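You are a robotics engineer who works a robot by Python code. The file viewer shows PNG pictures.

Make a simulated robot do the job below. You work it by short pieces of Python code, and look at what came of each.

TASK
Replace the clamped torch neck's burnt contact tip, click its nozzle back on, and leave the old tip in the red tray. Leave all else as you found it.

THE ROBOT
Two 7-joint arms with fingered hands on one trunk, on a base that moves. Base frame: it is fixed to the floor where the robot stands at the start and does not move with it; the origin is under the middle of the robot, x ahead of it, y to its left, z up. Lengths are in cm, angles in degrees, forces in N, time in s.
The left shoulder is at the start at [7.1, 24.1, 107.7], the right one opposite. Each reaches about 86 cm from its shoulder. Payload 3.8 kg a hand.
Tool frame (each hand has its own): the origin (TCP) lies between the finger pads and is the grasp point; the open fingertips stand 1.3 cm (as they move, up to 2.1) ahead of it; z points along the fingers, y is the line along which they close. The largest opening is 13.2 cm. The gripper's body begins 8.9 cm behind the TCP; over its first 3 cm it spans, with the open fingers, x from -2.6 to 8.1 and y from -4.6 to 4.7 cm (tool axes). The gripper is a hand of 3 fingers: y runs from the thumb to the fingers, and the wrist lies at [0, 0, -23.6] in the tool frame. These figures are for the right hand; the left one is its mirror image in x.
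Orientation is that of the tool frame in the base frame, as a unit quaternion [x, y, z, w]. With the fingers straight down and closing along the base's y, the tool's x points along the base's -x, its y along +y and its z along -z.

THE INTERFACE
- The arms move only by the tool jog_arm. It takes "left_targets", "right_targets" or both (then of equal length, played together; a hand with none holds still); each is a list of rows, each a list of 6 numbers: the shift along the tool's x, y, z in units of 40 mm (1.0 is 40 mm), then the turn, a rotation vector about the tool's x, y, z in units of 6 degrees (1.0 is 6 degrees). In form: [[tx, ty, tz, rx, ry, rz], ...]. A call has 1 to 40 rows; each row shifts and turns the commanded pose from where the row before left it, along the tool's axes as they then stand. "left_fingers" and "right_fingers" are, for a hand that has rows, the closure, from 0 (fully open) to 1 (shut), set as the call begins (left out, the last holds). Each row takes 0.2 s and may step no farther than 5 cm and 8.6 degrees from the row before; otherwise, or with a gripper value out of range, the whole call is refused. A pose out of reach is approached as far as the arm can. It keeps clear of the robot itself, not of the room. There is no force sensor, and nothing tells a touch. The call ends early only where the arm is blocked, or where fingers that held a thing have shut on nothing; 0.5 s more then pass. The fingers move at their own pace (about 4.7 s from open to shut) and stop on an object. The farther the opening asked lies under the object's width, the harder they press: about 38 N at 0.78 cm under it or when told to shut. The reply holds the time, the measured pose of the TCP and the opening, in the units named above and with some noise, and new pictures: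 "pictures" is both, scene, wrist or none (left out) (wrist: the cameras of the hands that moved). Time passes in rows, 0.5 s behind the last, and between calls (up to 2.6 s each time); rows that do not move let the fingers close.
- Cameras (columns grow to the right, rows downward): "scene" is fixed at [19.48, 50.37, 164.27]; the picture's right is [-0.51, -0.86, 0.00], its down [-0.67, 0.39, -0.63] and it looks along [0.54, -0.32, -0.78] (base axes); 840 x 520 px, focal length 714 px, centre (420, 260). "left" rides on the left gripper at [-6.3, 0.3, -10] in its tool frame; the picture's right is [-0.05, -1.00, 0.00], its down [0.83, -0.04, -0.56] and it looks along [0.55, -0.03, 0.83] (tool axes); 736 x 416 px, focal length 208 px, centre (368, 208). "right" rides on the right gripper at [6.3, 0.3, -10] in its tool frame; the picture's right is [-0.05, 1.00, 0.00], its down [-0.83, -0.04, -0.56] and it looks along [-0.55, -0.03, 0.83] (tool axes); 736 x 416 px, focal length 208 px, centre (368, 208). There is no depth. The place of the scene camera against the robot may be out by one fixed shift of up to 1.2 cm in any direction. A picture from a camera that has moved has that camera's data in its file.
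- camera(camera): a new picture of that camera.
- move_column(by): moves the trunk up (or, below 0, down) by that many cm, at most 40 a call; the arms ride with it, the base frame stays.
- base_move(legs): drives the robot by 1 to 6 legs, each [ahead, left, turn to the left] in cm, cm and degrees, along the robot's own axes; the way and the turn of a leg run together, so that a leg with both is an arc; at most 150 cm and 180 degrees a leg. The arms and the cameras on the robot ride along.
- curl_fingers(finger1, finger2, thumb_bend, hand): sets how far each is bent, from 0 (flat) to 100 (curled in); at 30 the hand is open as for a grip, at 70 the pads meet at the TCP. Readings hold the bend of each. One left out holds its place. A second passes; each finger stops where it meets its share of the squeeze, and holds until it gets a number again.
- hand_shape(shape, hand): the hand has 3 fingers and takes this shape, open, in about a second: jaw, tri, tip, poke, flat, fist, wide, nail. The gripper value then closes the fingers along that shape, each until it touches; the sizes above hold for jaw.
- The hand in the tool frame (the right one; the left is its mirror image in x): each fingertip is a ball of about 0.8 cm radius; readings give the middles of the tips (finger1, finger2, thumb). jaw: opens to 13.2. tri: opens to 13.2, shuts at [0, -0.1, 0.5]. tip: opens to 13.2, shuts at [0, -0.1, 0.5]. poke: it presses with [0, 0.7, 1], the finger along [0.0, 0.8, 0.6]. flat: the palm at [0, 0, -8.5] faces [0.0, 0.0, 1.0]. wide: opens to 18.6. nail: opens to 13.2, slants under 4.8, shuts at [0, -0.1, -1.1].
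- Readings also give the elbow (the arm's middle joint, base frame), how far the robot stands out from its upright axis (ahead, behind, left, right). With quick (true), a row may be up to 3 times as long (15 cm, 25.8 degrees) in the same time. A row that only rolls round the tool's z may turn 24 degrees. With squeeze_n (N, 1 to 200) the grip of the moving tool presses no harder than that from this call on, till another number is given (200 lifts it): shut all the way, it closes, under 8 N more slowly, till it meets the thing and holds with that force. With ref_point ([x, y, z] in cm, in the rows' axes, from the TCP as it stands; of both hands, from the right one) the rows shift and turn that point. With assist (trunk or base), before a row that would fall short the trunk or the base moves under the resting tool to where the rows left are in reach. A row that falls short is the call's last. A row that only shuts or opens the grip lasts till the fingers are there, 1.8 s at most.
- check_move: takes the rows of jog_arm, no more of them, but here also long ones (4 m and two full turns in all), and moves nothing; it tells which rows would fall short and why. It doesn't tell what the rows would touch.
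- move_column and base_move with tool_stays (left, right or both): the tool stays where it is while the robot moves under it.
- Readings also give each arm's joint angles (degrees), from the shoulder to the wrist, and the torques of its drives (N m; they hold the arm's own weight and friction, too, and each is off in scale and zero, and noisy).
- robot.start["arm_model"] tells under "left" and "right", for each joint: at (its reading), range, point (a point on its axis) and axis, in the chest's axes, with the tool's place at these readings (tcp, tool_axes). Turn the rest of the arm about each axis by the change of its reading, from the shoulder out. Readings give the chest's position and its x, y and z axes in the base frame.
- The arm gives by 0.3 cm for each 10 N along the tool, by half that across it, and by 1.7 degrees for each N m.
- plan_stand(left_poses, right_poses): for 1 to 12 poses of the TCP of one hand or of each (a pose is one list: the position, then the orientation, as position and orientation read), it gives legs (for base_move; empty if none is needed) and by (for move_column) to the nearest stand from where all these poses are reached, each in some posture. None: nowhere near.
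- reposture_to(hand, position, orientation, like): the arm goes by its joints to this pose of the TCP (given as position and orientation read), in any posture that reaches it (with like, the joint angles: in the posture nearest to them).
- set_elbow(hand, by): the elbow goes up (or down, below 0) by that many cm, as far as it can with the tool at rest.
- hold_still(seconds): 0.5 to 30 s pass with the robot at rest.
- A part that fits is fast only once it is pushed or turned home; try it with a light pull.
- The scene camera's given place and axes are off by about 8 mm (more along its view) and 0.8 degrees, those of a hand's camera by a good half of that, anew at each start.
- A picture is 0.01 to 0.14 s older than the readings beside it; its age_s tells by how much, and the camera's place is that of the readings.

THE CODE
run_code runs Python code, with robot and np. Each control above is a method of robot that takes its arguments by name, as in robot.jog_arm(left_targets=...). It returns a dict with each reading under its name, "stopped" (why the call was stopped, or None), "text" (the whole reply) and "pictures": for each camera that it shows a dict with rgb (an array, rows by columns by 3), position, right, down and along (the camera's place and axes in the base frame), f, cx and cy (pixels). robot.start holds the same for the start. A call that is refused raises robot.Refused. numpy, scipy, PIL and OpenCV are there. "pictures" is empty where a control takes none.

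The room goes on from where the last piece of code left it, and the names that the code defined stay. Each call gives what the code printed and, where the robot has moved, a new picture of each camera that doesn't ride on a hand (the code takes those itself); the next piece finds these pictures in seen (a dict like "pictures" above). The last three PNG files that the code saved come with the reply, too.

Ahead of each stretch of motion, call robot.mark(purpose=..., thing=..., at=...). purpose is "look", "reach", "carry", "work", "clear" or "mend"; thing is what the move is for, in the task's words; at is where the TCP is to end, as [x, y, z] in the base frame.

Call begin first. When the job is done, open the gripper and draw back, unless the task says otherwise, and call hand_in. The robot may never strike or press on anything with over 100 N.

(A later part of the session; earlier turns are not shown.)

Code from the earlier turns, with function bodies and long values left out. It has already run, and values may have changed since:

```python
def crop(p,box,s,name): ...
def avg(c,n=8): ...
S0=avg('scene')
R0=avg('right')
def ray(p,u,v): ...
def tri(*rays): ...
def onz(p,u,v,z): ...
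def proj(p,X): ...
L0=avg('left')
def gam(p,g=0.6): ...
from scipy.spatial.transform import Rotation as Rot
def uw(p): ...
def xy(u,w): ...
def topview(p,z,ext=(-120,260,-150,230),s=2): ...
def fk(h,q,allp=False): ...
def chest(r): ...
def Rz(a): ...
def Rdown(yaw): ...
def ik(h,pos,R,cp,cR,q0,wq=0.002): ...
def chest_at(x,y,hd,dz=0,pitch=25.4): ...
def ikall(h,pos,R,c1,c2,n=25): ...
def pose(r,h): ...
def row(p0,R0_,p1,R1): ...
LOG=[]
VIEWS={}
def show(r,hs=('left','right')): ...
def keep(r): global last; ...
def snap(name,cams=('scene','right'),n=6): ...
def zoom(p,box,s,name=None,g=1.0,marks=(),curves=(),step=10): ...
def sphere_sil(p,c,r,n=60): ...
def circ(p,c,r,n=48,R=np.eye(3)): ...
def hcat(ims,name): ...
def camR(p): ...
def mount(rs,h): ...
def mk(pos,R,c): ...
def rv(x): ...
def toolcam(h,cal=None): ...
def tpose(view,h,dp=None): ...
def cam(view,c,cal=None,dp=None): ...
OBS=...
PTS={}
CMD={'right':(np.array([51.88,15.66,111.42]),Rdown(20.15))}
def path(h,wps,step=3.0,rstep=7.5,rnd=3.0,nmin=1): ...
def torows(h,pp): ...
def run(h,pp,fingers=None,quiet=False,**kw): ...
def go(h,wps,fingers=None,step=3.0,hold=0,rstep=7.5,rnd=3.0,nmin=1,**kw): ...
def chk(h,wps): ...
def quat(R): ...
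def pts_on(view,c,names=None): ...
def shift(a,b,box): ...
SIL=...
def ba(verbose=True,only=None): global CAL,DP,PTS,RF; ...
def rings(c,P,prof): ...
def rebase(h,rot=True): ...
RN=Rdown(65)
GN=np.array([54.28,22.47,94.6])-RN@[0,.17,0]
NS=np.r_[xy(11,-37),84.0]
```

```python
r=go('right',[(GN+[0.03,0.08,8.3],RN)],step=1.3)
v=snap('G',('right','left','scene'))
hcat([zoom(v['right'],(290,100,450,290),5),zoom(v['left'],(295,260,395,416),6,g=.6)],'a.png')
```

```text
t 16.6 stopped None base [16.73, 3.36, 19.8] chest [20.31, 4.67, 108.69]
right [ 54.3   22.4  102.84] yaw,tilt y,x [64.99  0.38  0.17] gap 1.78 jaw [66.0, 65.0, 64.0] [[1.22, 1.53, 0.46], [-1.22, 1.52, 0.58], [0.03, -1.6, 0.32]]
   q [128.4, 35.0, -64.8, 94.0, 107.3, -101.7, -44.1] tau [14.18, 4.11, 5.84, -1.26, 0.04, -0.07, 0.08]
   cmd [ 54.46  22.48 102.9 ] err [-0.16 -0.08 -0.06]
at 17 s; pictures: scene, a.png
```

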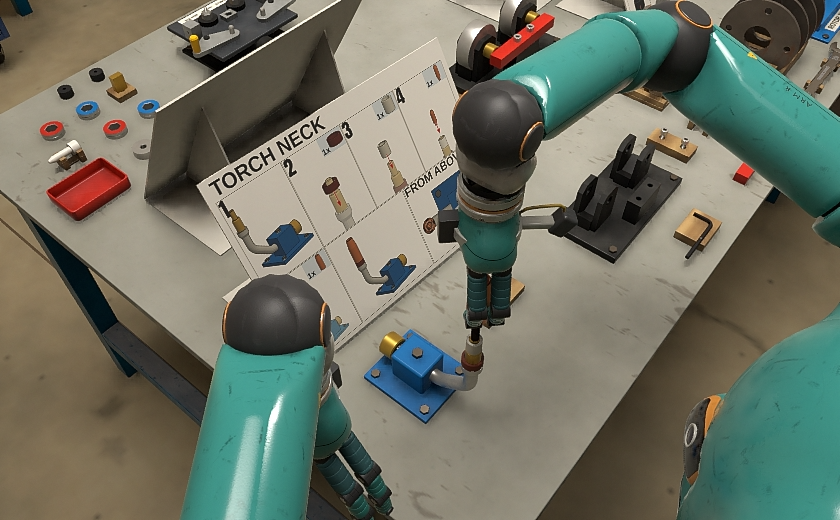

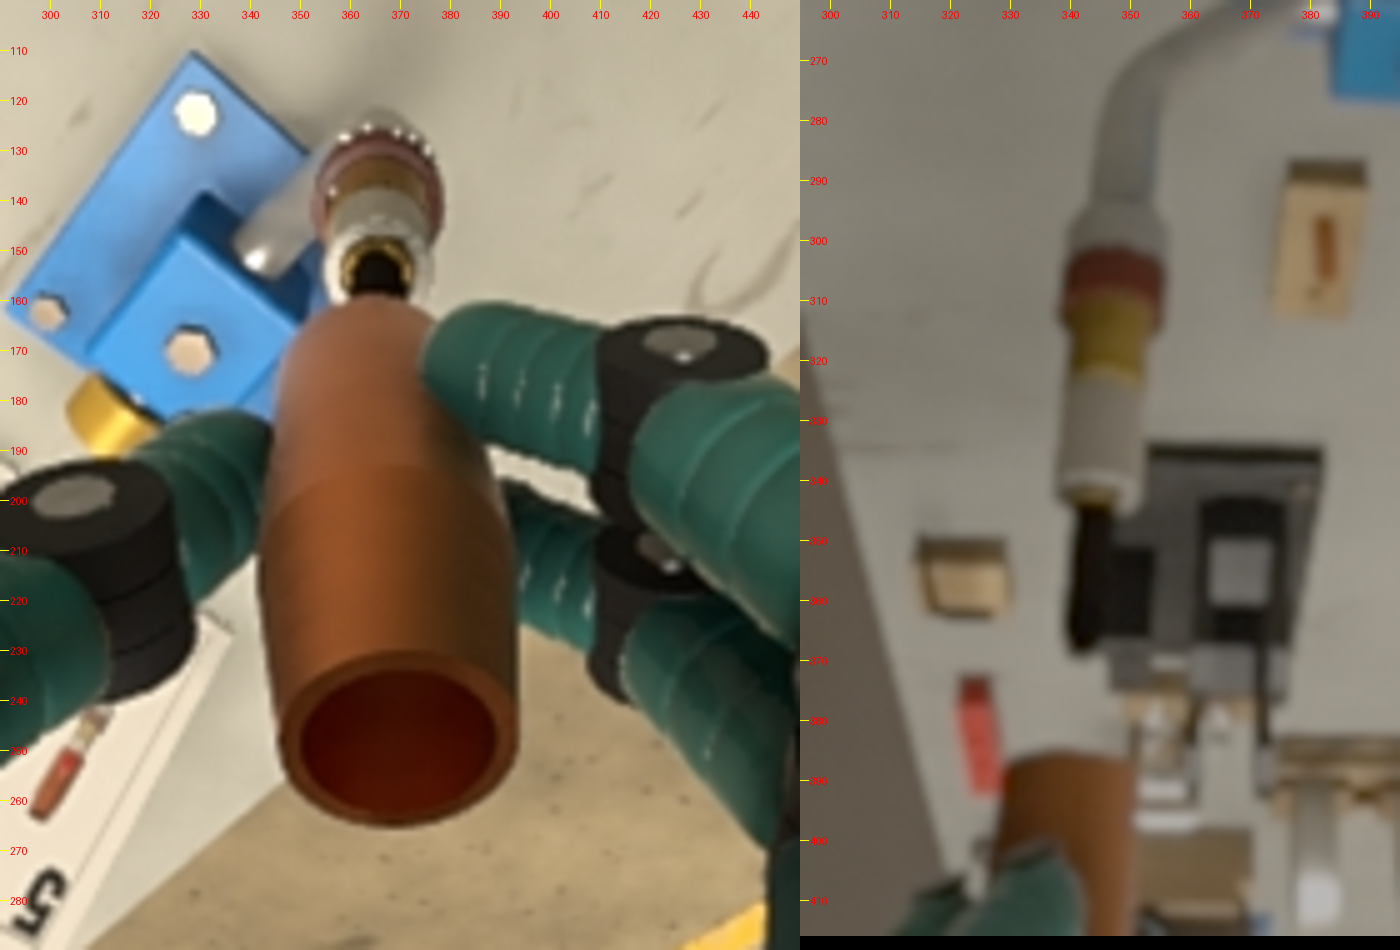

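```python
NS=np.r_[xy(11,-37),80.95]
robot.mark(purpose='carry',thing='nozzle',at=[float(x) for x in NS])
r=go('right',[(np.r_[xy(13.5,-26),103],None),(NS+[0,0,8],None),(NS+[0,0,0.6],None)],step=3.2,rnd=5)
v=snap('H',('right','left','scene'))
zoom(v['right'],(0,0,736,416),2,'a.png',step=50)
hcat([zoom(v['scene'],(440,240,640,400),5),zoom(v['left'],(295,260,395,416),6,g=.6)],'b.png')
```

```text
t 19.4 stopped None base [16.73, 3.36, 19.8] chest [20.33, 4.66, 108.64]
right [57.18  1.93 81.48] yaw,tilt y,x [64.93  0.38  0.17] gap 1.78 jaw [66.0, 65.0, 64.0] [[1.22, 1.53, 0.46], [-1.22, 1.52, 0.58], [0.03, -1.6, 0.32]]
   q [95.0, 67.3, -70.9, 132.3, 84.4, -85.4, -48.0] tau [11.38, 4.13, 4.65, 1.3, 0.08, -0.03, 0.13]
   cmd [57.45  2.13 81.55] err [-0.27 -0.2  -0.07]
at 19 s; pictures: scene, a.png, b.png
```

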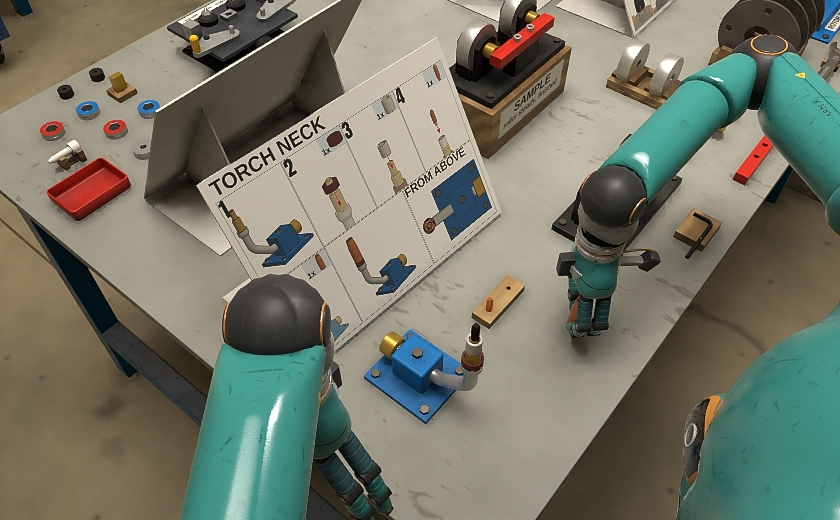

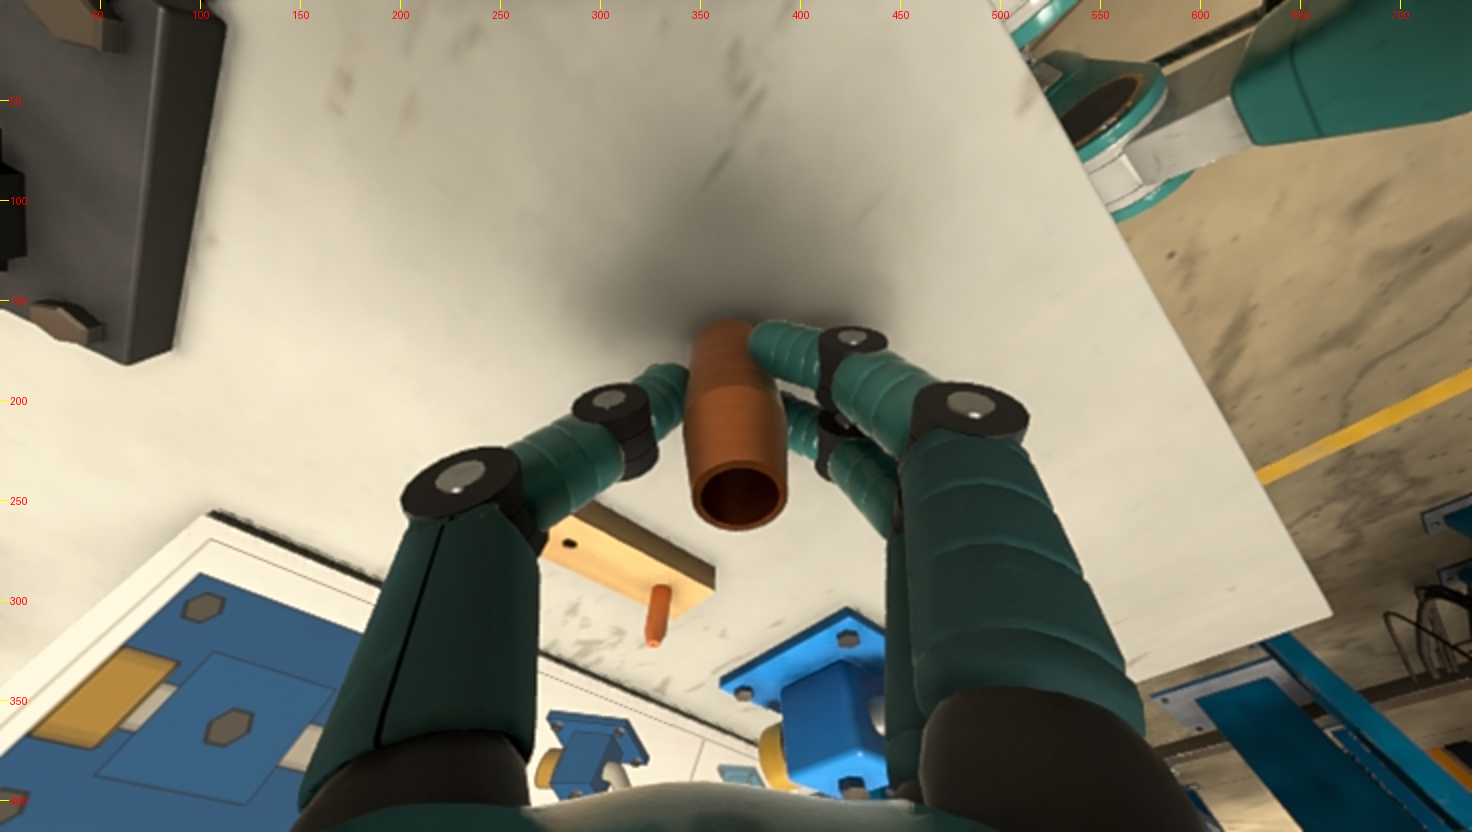

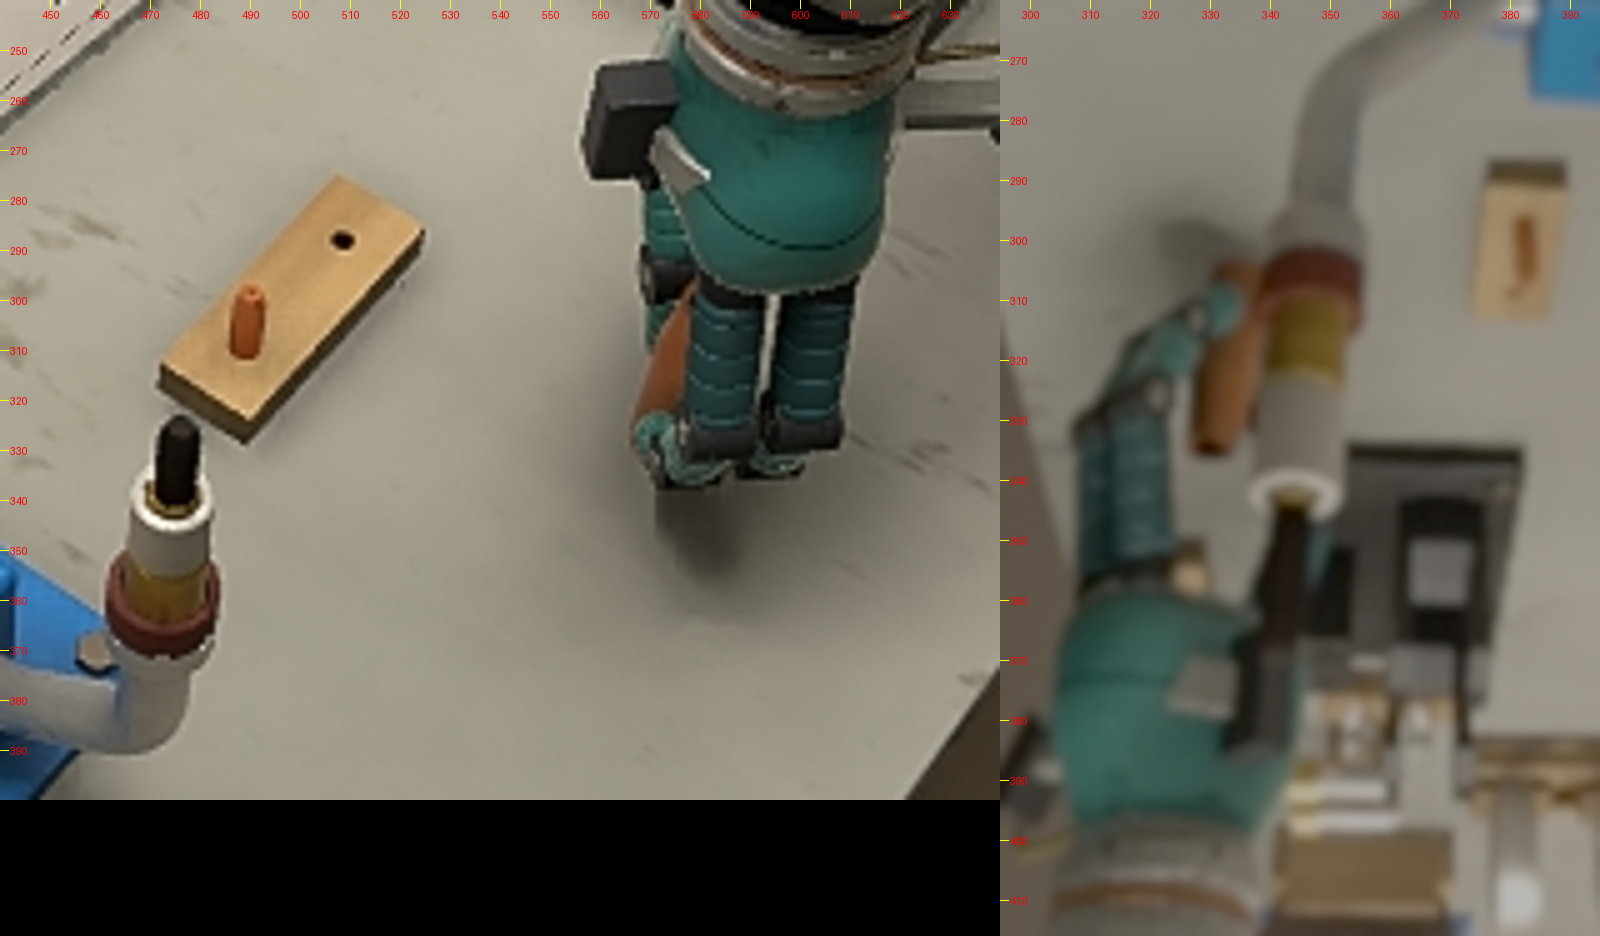

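```python
print(pts_on('H','right',['bNR','bFR','tip','hole','hNL','hFL','tc','cBR','kNL']))
zoom(v['right'],(275,255,445,360),9,'a.png')
hcat([zoom(v['right'],(650,292,680,322),12),zoom(v['right'],(90,240,120,270),12),zoom(v['right'],(8,140,98,190),8)],'b.png')
```

```text
{'bFR': array([371.47, 347.7 ]), 'bNR': array([423.13, 320.17]), 'cBR': array([102.33, 257.24]), 'hFL': array([337.37, 309.77]), 'hNL': array([355.66, 293.08]), 'hole': array([284.7 , 272.43]), 'kNL': array([33.55,  7.81]), 'tc': array([661.62, 305.7 ]), 'tip': array([326.08, 322.  ])}
at 19 s; pictures: a.png, b.png
```

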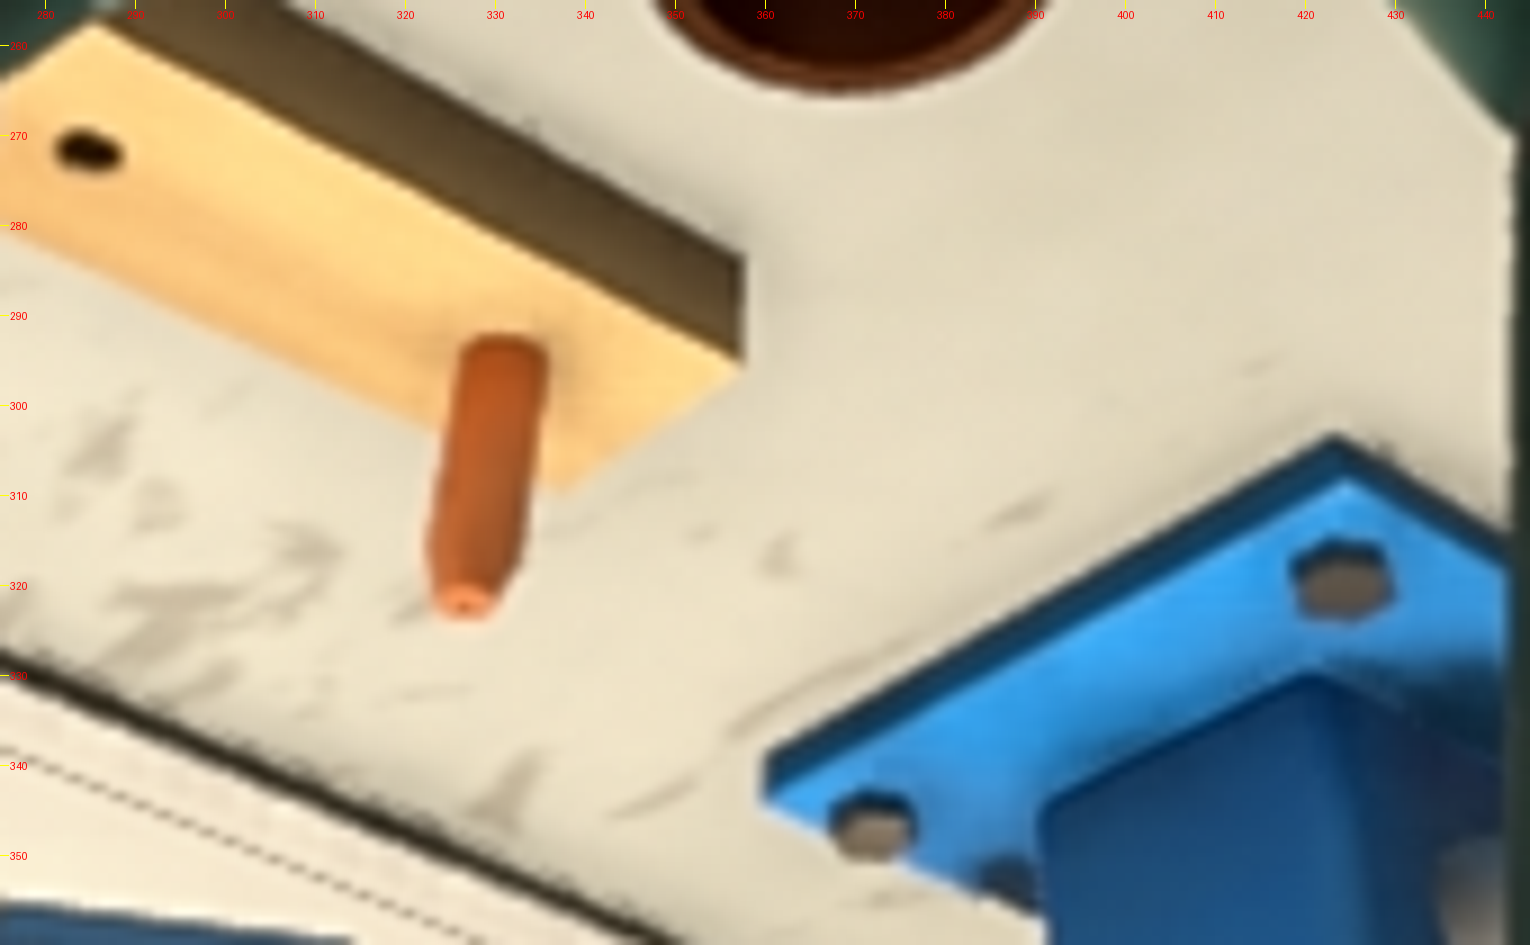

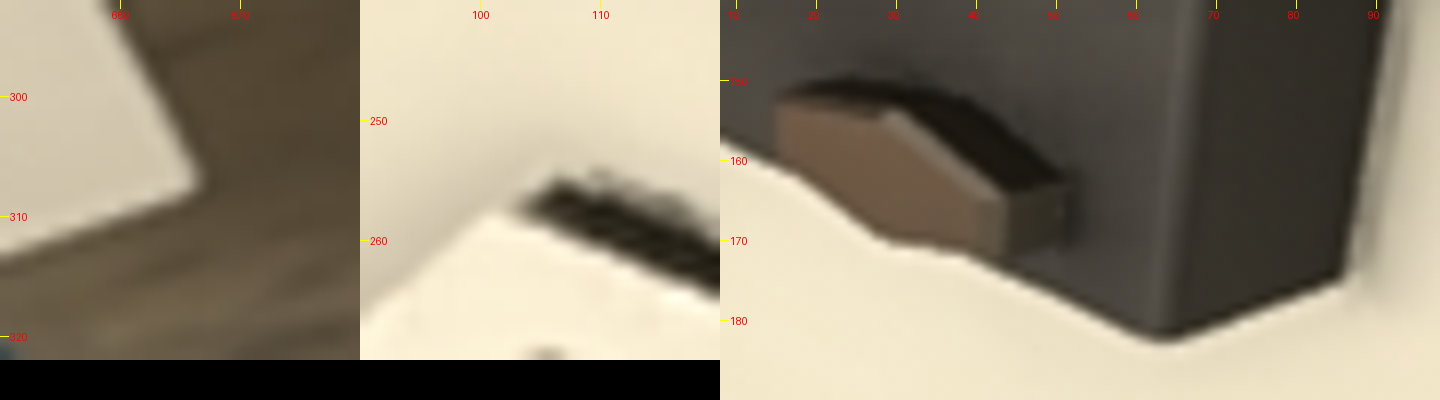

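```python
OBS[('H','right')]=dict(bNR=(424.3,321.1,.4),bFR=(371.9,348.1,.4),hole=(284.8,271.9),tip=(326.6,322.3),hNL=(357.6,295.8,.5),hFL=(337.3,310,.6),tc=(667,307.8,1),cBR=(100.8,257.3),kFL=(27.8,162.6,1))
OBS[('0','scene')].update(hNR=(524.8,286,.6),hNL=(489.4,324.1,.5),hFL=(472.1,312.6,.5))
ba(only=['tc','cBR','noz','tip','hole','bNR','hNL'])
cc=cam('H','right'); o,d=ray(cc,357.8,283.2); q=PTS['hNL']; s=((q-o)[:2]@d[:2])/(d[:2]@d[:2]); print('holder foot',o+s*d)
def jac(r,h):
    q=np.array(r[h+'_joint angles']); c1,c2=chest(r); J=np.zeros((6,7)); p0,R0_=fk(h,q)
    for i in range(7):
        dq=q.copy(); dq[i]+=0.01; p,R=fk(h,dq)
        J[:3,i]=c2@(p-p0)/100/np.radians(.01); J[3:,i]=c2@Rot.from_matrix(R@R0_.T).as_rotvec()/np.radians(.01)
    return J
def force(r,r0,h):
    "force the hand exerts on the world, against reading r0"
    dt=np.array(r[h+'_joint torques'])-r0[h+'_joint torques']; w=1/np.array([.3,.3,.25,.25,.06,.06,.04])
    return np.linalg.lstsq(jac(r,h)[:3].T*w[:,None],dt*w,rcond=None)[0]
for k in 'EFG': print(k,force(VIEWS[k]['r'],VIEWS['D']['r'],'right'))
for r_ in LOG:
    c1,c2=chest(r_); print(c1+c2@fk('right',r_['right_joint angles'])[0]-r_['right_position'],c1)
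```

```text
cost 49.6084538308764 170 rf 0.7870618783782933
scene [-0.56  0.45 -0.09  0.29  0.17  0.13] +- [0.2  0.16 0.21 0.12 0.12 0.12]
left [ 0.21  0.01  1.25  0.21 -0.17 -0.  ] +- [0.03 0.05 0.05 0.12 0.16 0.11]
right [-0.23  0.2  -0.05  0.36 -0.07 -0.04] +- [0.03 0.03 0.05 0.11 0.11 0.09]
bNR [59.5  20.27 79.21] +- [0.05 0.05 0.08] [ 19.16 -20.68]
cBR [81.41 -2.15 78.43] +- [0.15 0.08 0.13] [ 32.03 -49.26]
hNL [63.6  12.5  79.34] +- [0.06 0.06 0.09] [ 20.34 -29.38]
hole [67.52  6.42 79.32] +- [0.06 0.05 0.08] [ 21.94 -36.43]
noz [54.27 22.43 98.49] +- [0.04 0.04 0.06] [ 14.99 -16.84]
tc [34.45 33.21 78.03] +- [0.07 0.07 0.11] [0.09 0.09]
tip [65.81 11.14 81.97] +- [0.05 0.05 0.07] [ 21.95 -31.42]
('0', 'left') [ 0.01  0.   -0.    0.01 -0.06 -0.  ]
('0', 'right') [ 0.02  0.02  0.01  0.07 -0.09  0.01]
('A', 'right') [ 0.06  0.04  0.14 -0.06 -0.08 -0.11]
('B', 'left') [ 0.01  0.01  0.03 -0.06  0.02  0.1 ]
('C', 'right') [-0.03 -0.04  0.   -0.09  0.   -0.01]
('D', 'right') [-0.05 -0.03 -0.01 -0.01  0.08 -0.08]
('H', 'right') [ 0.03  0.03 -0.05 -0.02 -0.01 -0.03]
(('0', 'scene'), 'wFR', array([-0.61,  0.02]))
(('0', 'scene'), 'hNR', array([ 0.11, -0.7 ]))
(('B', 'left'), 'tc', array([-1.85,  0.25]))
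(('H', 'right'), 'tc', array([-1.31, -0.57]))
(('H', 'right'), 'kFL', array([ 1.01, -0.49]))
('right', array([ 0.  , -7.48,  0.43]), array([0.08, 0.08, 0.04, 0.01, 0.02, 0.08]))
('right', array([1.22, 7.41, 0.49]), array([-0.1 , -0.06, -0.05, -0.05, -0.02,  0.03]))
('left', array([-1.22,  7.41,  0.49]), array([-0.08, -0.03, -0.02, -0.01, -0.01,  0.01]))
('left', array([-0.  , -7.48,  0.43]), array([ 0.08,  0.06, -0.  , -0.02, -0.04, -0.01]))
('right', array([1.22, 4.15, 0.5 ]), array([-0.1 , -0.04,  0.01,  0.03,  0.03,  0.04]))
('right', array([-1.22,  4.12,  0.5 ]), array([-0.  ,  0.01,  0.  , -0.02, -0.06, -0.07]))
('right', array([ 0.  , -4.12,  0.42]), array([ 0.07,  0.03, -0.03, -0.06, -0.06]))
holder foot [63.62 12.49 77.9 ]
E [-1.5   1.    4.79]
F [0.05 0.1  0.49]
G [ 0.33 -0.32  0.72]
[0.15 0.03 0.22] [ 20.54   4.73 108.76]
[ 0.16  0.04 -0.03] [ 20.53   4.71 108.77]
[ 0.15  0.04 -0.02] [ 20.53   4.72 108.76]
[-0.13 -0.26  0.01] [ 20.37   4.57 108.79]
[-0.27 -0.04 -0.03] [ 20.32   4.67 108.66]
[-0.05 -0.04 -0.04] [ 20.37   4.67 108.65]
[-0.15 -0.02 -0.07] [ 20.33   4.67 108.66]
[-0.01 -0.15 -0.02] [ 20.31   4.67 108.69]
[-0.03  0.04  0.04] [ 20.33   4.66 108.64]
at 19 s; pictures: none, as the robot has not moved
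```

```python
r0=last
r=go('right',[(CMD['right'][0]-[0,0,0.72],None)],step=0.3)
print(force(r,r0,'right'))
v=snap('I',('right',))
hcat([zoom(VIEWS[k]['right'],(290,130,450,290),5) for k in 'HI'],'a.png')
```

```text
t 20.5 stopped None base [16.73, 3.36, 19.8] chest [20.33, 4.67, 108.64]
right [57.36  2.03 80.77] yaw,tilt y,x [64.93  0.22  0.13] gap 1.79 jaw [66.0, 65.0, 64.0] [[1.22, 1.53, 0.46], [-1.22, 1.52, 0.58], [0.03, -1.6, 0.32]]
   q [94.2, 66.9, -71.4, 131.9, 83.2, -84.9, -48.2] tau [10.37, 3.91, 4.31, 1.23, 0.24, 0.08, 0.1]
   cmd [57.45  2.13 80.83] err [-0.09 -0.1  -0.06]
[-0.7   0.25 -2.05]
at 20 s; pictures: scene, a.png
```

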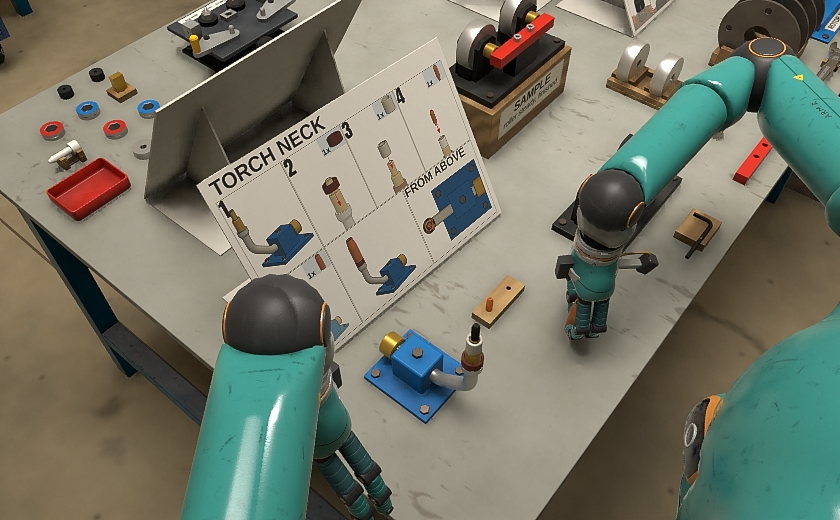

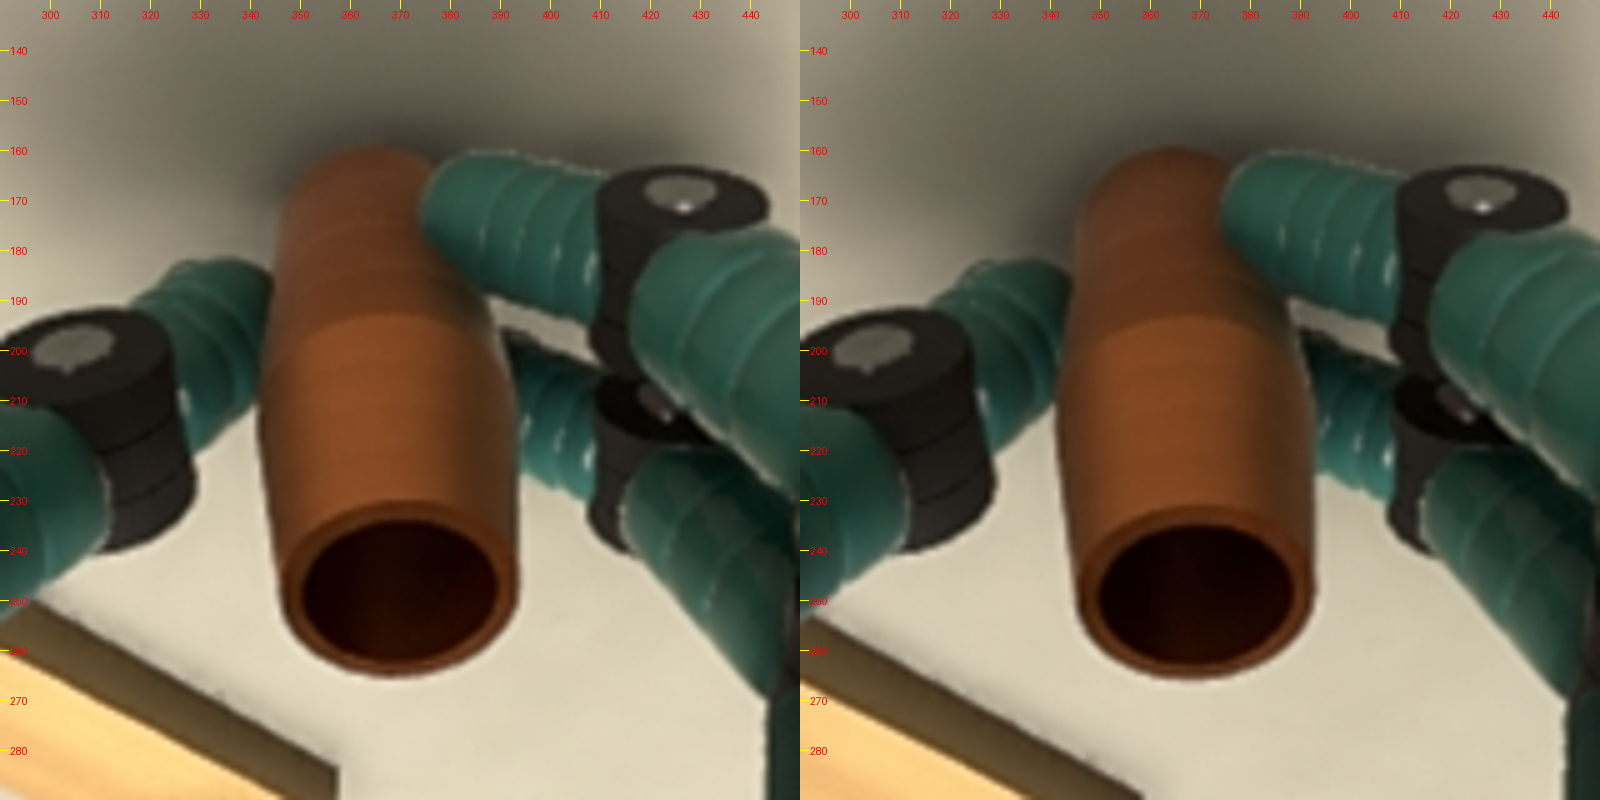

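```python
NSET=pose(last,'right'); NSETC=CMD['right']
def run2(pl,pr_,lf=None,rf=None,**kw):
    n=max(len(pl),len(pr_)); pl=pl+[pl[-1]]*(n-len(pl)); pr_=pr_+[pr_[-1]]*(n-len(pr_))
    a=dict(left_targets=torows('left',pl),right_targets=torows('right',pr_))
    if lf is not None: a['left_fingers']=lf
    if rf is not None: a['right_fingers']=rf
    r=keep(robot.jog_arm(**a,**kw)); CMD['left']=pl[-1]; CMD['right']=pr_[-1]; show(r)
    for h in CMD: print(h,'cmd',CMD[h][0],'err',pose(r,h)[0]-CMD[h][0])
    return r
robot.mark(purpose='clear',thing='nozzle',at=[57.4,2.1,88])
r=go('right',[],fingers=0.7,hold=1)
v=snap('J',('right',))
robot.mark(purpose='reach',thing='burnt contact tip',at=[54.3,22.4,97.3])
rebase('left')
r=run2(path('left',[([54.27,22.43,101],Rdown(110))],step=2.6),path('right',[(CMD['right'][0]+[0,0,7.2],None)],step=1.8),lf=0.8)
v=snap('K',('right','left','scene'))
hcat([zoom(VIEWS[k]['right'],(290,100,450,290),5) for k in 'JK'],'a.png')
zoom(v['left'],(250,90,490,290),6,'b.png',g=.6)
```

```text
t 21.6 stopped None base [16.73, 3.36, 19.8] chest [20.33, 4.67, 108.64]
right [57.33  2.11 80.79] yaw,tilt y,x [64.93  0.38  0.17] gap 4.07 jaw [58.0, 58.0, 57.0] [[1.2, 2.83, 0.45], [-1.22, 2.82, 0.56], [-0.02, -2.88, 0.42]]
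   q [94.1, 66.9, -71.5, 131.8, 83.1, -84.9, -48.3] tau [10.77, 4.12, 4.64, 1.21, 0.09, -0.03, 0.09]
   cmd [57.45  2.13 80.83] err [-0.12 -0.02 -0.04]
t 24.1 stopped None base [16.73, 3.37, 19.8] chest [20.31, 4.67, 108.7]
left [ 54.47  22.46 100.93] yaw,tilt y,x [110.27  -0.1    0.35] gap 2.43 tip [65.0, 65.0, 63.0] [[-1.29, 1.77, 0.32], [1.18, 1.7, 0.48], [0.04, -1.73, 0.32]]
   q [138.6, 55.4, -85.3, 109.4, -63.2, 86.4, 82.2] tau [12.51, 2.72, 5.74, -1.84, -0.11, -0.07, -0.03]
right [57.28  2.07 87.91] yaw,tilt y,x [64.93  0.38  0.17] gap 4.06 jaw [58.0, 58.0, 57.0] [[1.2, 2.83, 0.45], [-1.22, 2.82, 0.56], [-0.02, -2.88, 0.42]]
   q [102.2, 69.8, -66.5, 132.6, 95.1, -89.4, -48.5] tau [10.35, 4.59, 4.49, 0.08, 0.12, 0.08, 0.07]
right cmd [57.45  2.13 88.03] err [-0.17 -0.06 -0.12]
left cmd [ 54.27  22.43 101.  ] err [ 0.2   0.03 -0.07]
at 24 s; pictures: scene, a.png, b.png
```

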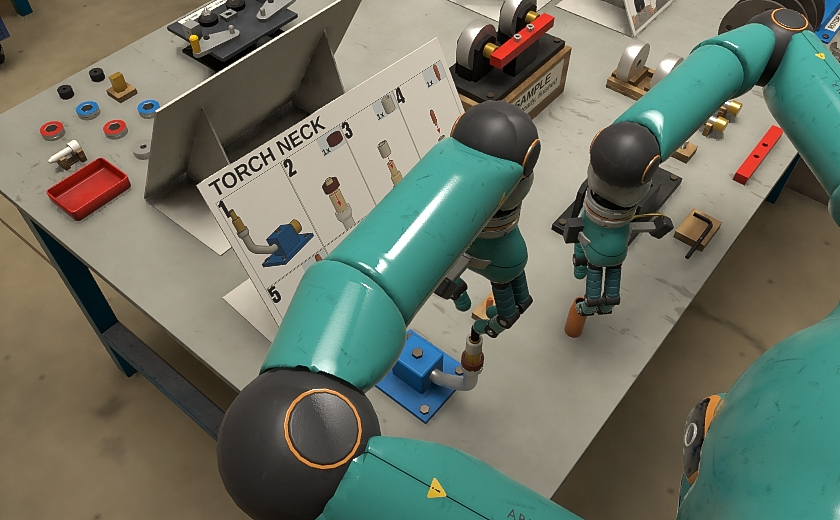

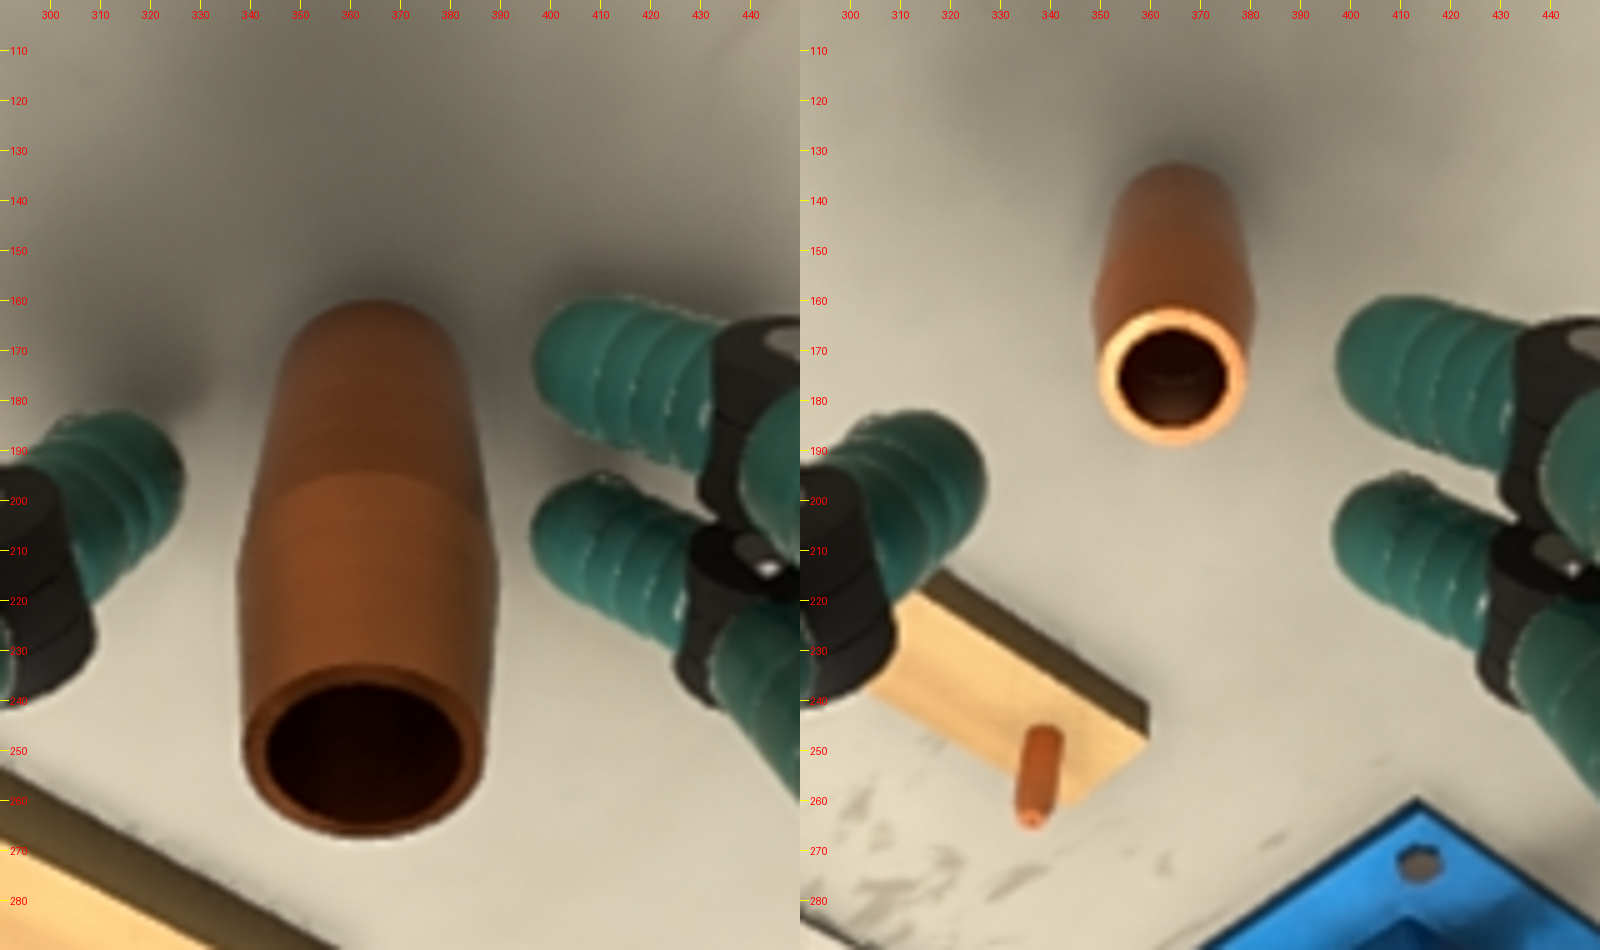

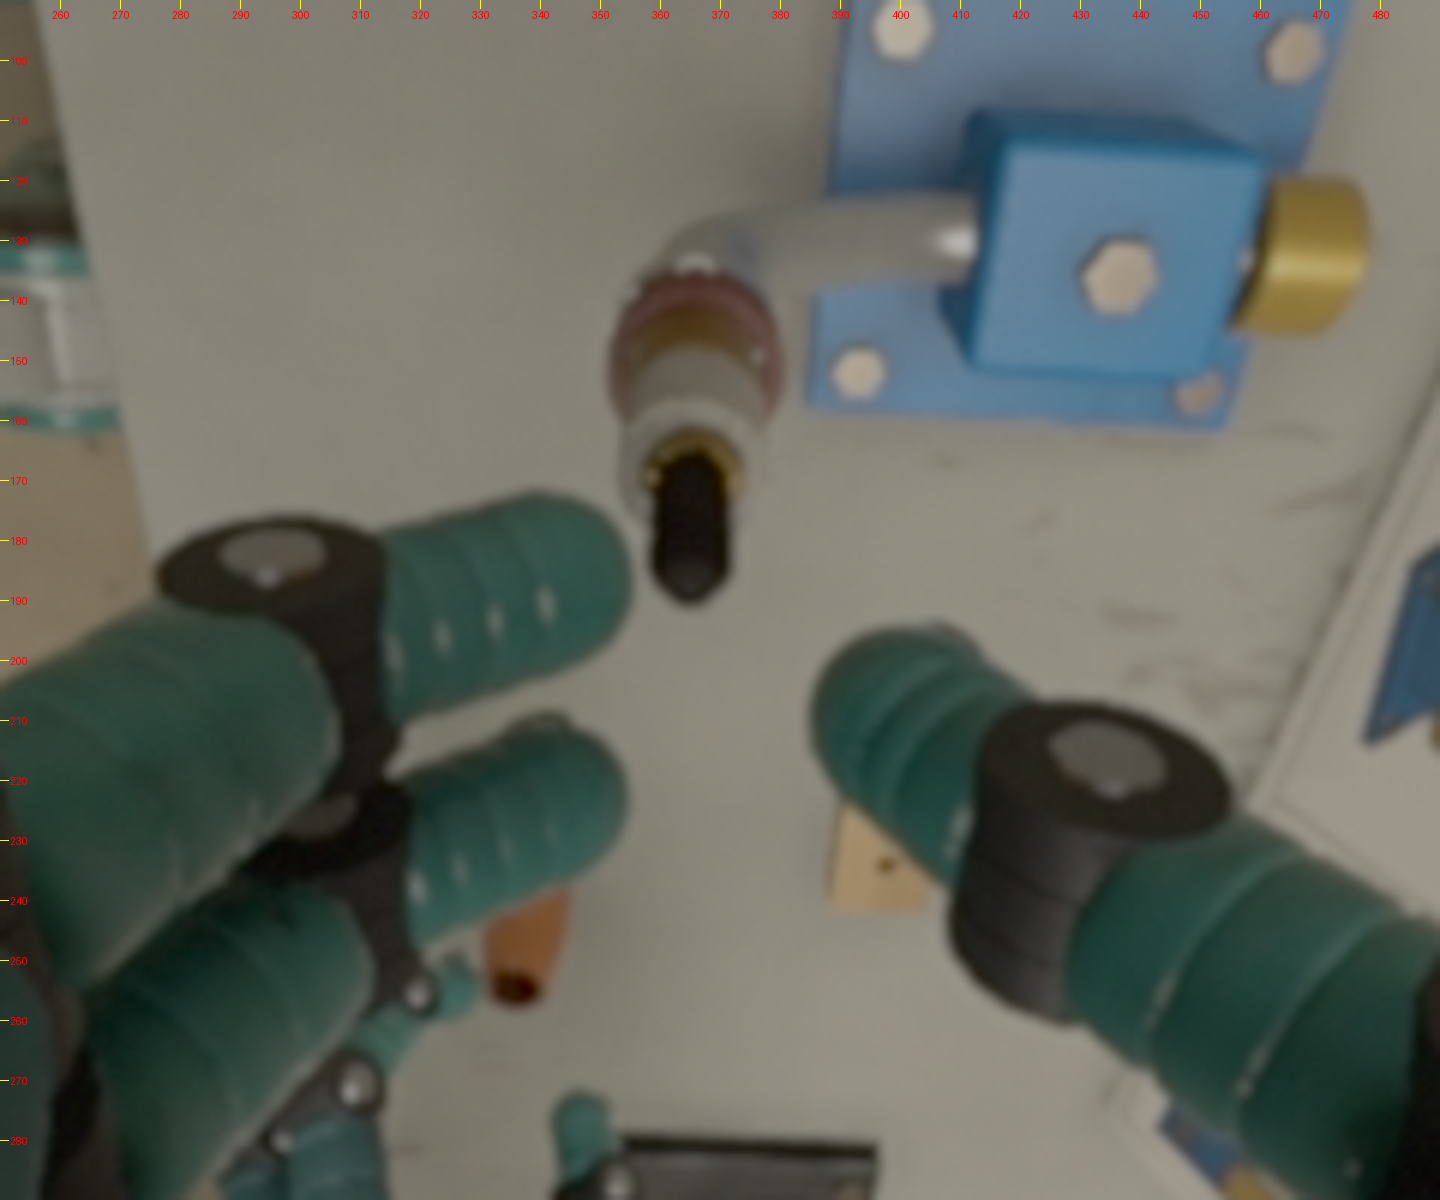

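```python
OBS[('K','left')]=dict(bNL=(400.4,94.7),bFL=(465.5,98.9),bT=(436.6,136.2),bNR=(393.2,151.9),bFR=(449.6,155.2,.6),hole=(397.6,234.1),ns=(335.9,254.8,.5),old=(364.8,186.6,.6))
OBS[('K','right')]=dict(ns=(364.6,175.6),tip=(336.3,264.2),bNR=(414,273.3))
OBS[('0','scene')].update(old=(475.9,325.2,.5))
OBS[('C','right')].update(old=(362.9,173.3))
SIL+=[('left',np.array([-1.22,1.74,.4]),[(340,171.8),(348,174),(353.5,179.5),(355.3,186.5),(353.5,193.5),(348.5,198.7)]),('left',np.array([1.22,1.72,.48]),[(349,213),(353.3,217.5),(354.5,223),(353,229),(348.5,234.5)]),('left',np.array([0,-1.75,.36]),[(399,194.5),(391.5,197),(386.5,202.5),(384.9,209.5),(386.5,216.5)])]
ba(only=['old','noz','tip','hole','ns'])
O=PTS['old']; p,R=tpose('K','left'); print('old tip in tool',R.T@(O-p))
OP=[(0,.28),(-.5,.45),(-2.6,.45),(-2.6,.55),(-2.9,.9),(-4.9,.9)]
cl=cam('K','left'); cs=cam('H','scene'); cb=cam('B','left'); cb['rgb']=VIEWS['G']['left']['rgb']
hcat([zoom(cl,(345,135,385,195),14,g=.6,curves=rings(cl,O,OP)),zoom(cs,(458,315,493,375),14,curves=rings(cs,O,OP)),zoom(cb,(327,315,362,375),14,g=.6,curves=rings(cb,O,OP))],'a.png')
```

```text
cost 82.87757401394211 206 rf 0.8406683607409552
scene [-0.62  0.34 -0.15  0.28  0.09  0.14] +- [0.19 0.15 0.2  0.11 0.11 0.11]
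left [ 0.2   0.1   1.36  0.21 -0.03  0.01] +- [0.03 0.03 0.04 0.11 0.12 0.1 ]
right [-0.25  0.19  0.07  0.34 -0.09 -0.05] +- [0.03 0.03 0.04 0.1  0.11 0.08]
hole [67.52  6.45 79.25] +- [0.05 0.05 0.07] [ 21.95 -36.41]
noz [54.25 22.43 98.41] +- [0.04 0.04 0.06] [ 14.97 -16.84]
ns [57.24  2.15 84.7 ] +- [0.05 0.05 0.11] [ 10.81 -36.92]
old [54.26 22.43 98.23] +- [0.04 0.04 0.07] [ 14.98 -16.84]
tip [65.8  11.16 81.91] +- [0.04 0.04 0.06] [ 21.95 -31.39]
('0', 'left') [ 0.02  0.   -0.    0.01 -0.07 -0.  ]
('0', 'right') [ 0.02  0.03  0.01  0.11 -0.1   0.04]
('A', 'right') [ 0.02  0.05  0.14 -0.02 -0.12 -0.09]
('B', 'left') [ 0.02  0.01  0.04 -0.07  0.02  0.11]
('C', 'right') [-0.07 -0.04  0.   -0.09 -0.03  0.  ]
('D', 'right') [-0.06 -0.02 -0.01 -0.02  0.08 -0.08]
('H', 'right') [ 0.02  0.05 -0.02 -0.01 -0.03 -0.01]
('K', 'left') [ 0.01 -0.   -0.01 -0.01  0.09 -0.01]
('K', 'right') [ 0.02 -0.03 -0.02 -0.03  0.01 -0.05]
(('0', 'scene'), 'wFR', array([-0.61,  0.02]))
(('0', 'scene'), 'hNR', array([ 0.11, -0.68]))
(('B', 'left'), 'tc', array([-1.78,  0.29]))
(('H', 'right'), 'tc', array([-1.34, -0.61]))
(('H', 'right'), 'kFL', array([ 0.98, -0.55]))
(('K', 'left'), 'old', array([0.65, 0.18]))
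('right', array([1.22, 7.41, 0.49]), array([-0.16, -0.08, -0.05, -0.03, -0.  ,  0.02]))
('left', array([-1.22,  7.41,  0.49]), array([-0.08, -0.03, -0.02, -0.04, -0.06, -0.07]))
('left', array([1.22, 7.41, 0.49]), array([ 0.04,  0.02, -0.03, -0.08, -0.09]))
('left', array([-0.  , -7.48,  0.43]), array([ 0.06,  0.07,  0.05,  0.04,  0.  , -0.01]))
('right', array([1.22, 4.15, 0.5 ]), array([-0.13, -0.05,  0.01,  0.02, -0.01, -0.02]))
('right', array([-1.22,  4.12,  0.5 ]), array([-0.01,  0.01,  0.01, -0.03, -0.1 , -0.14]))
('right', array([ 0.  , -4.12,  0.42]), array([ 0.05,  0.02, -0.04, -0.09, -0.12]))
('left', array([-1.22,  1.74,  0.4 ]), array([-0.12,  0.01,  0.1 ,  0.14,  0.12,  0.06]))
('left', array([1.22, 1.72, 0.48]), array([0.04, 0.11, 0.11, 0.08, 0.03]))
('left', array([ 0.  , -1.75,  0.36]), array([-0.02,  0.03,  0.07,  0.07,  0.06]))
old tip in tool [-0.04  0.22  2.69]
at 24 s; pictures: a.png
```

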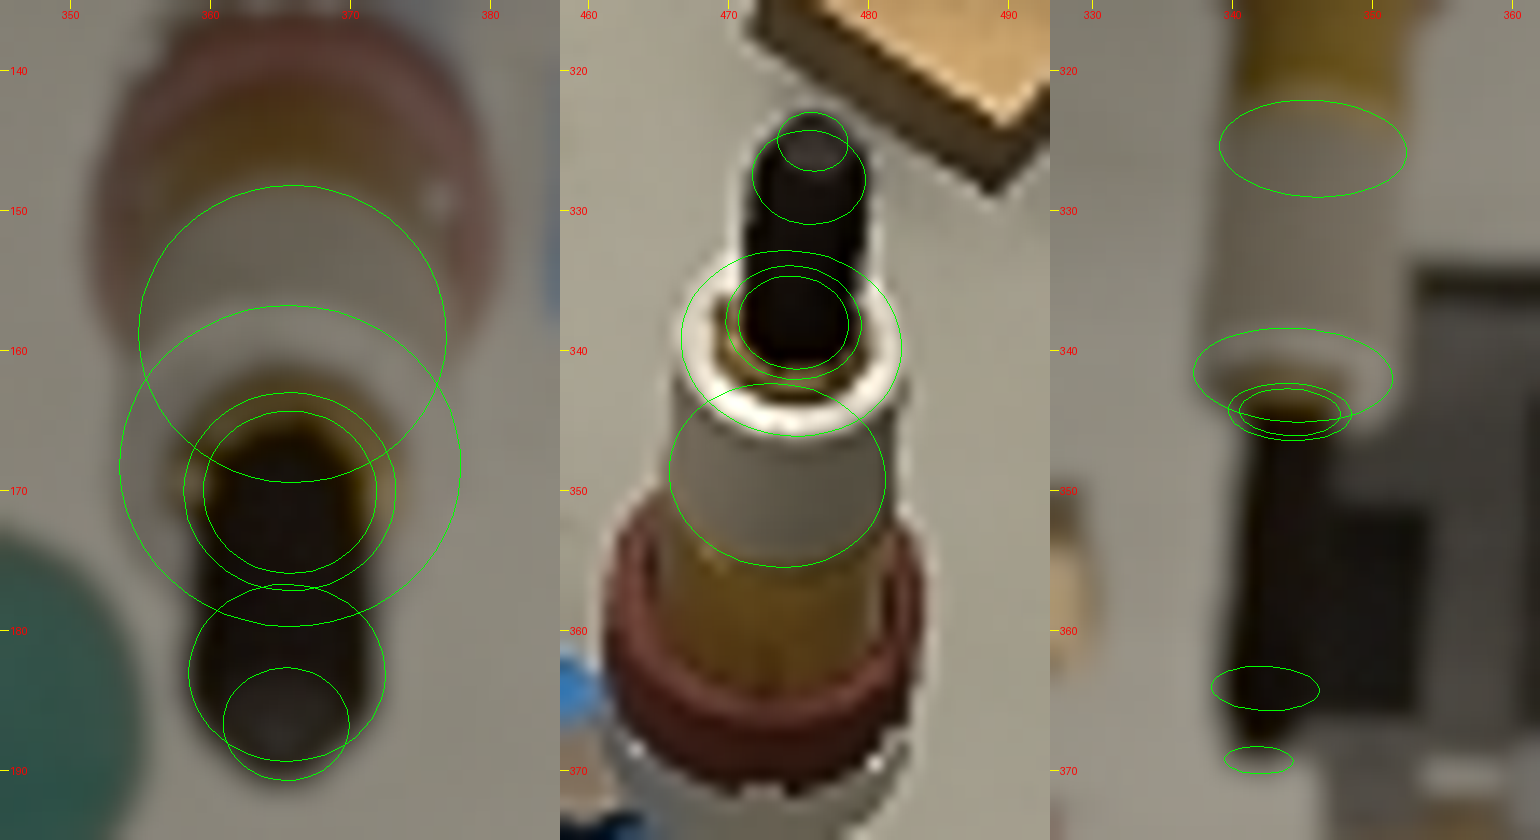

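```python
rebase('left')
RL=Rdown(110); GL=O-RL@[0.61,-0.02,-0.9]
r=go('left',[(GL+[0,0,2.0],RL),(GL,RL)],step=1.2,rnd=1,squeeze_n=14)
v=snap('L',('left','scene'))
p,R=pose(r,'left'); print(R.T@(O-p))
cl=cam('L','left'); cs=cam('L','scene')
hcat([zoom(cl,(310,150,430,260),8,g=.6,curves=rings(cl,O,OP)+[sphere_sil(cl,p+R@t,.8) for t in r['left_fingertips']]),zoom(cs,(440,280,520,390),8)],'a.png')
```

```text
t 25.5 stopped None base [16.73, 3.36, 19.8] chest [20.31, 4.67, 108.7]
left [54.02 22.94 97.32] yaw,tilt y,x [109.95   0.13  -0.19] gap 2.66 tip [62.0, 62.0, 62.0] [[-1.22, 2.07, 0.51], [1.19, 2.08, 0.56], [0.02, -2.23, 0.36]]
   q [134.9, 56.3, -86.7, 113.1, -66.8, 82.8, 83.1] tau [12.98, 2.28, 5.47, -1.6, -0.08, -0.01, 0.08]
   cmd [54.03 23.   97.33] err [-0.01 -0.06 -0.01]
[ 0.56 -0.05 -0.91]
at 26 s; pictures: scene, a.png
```

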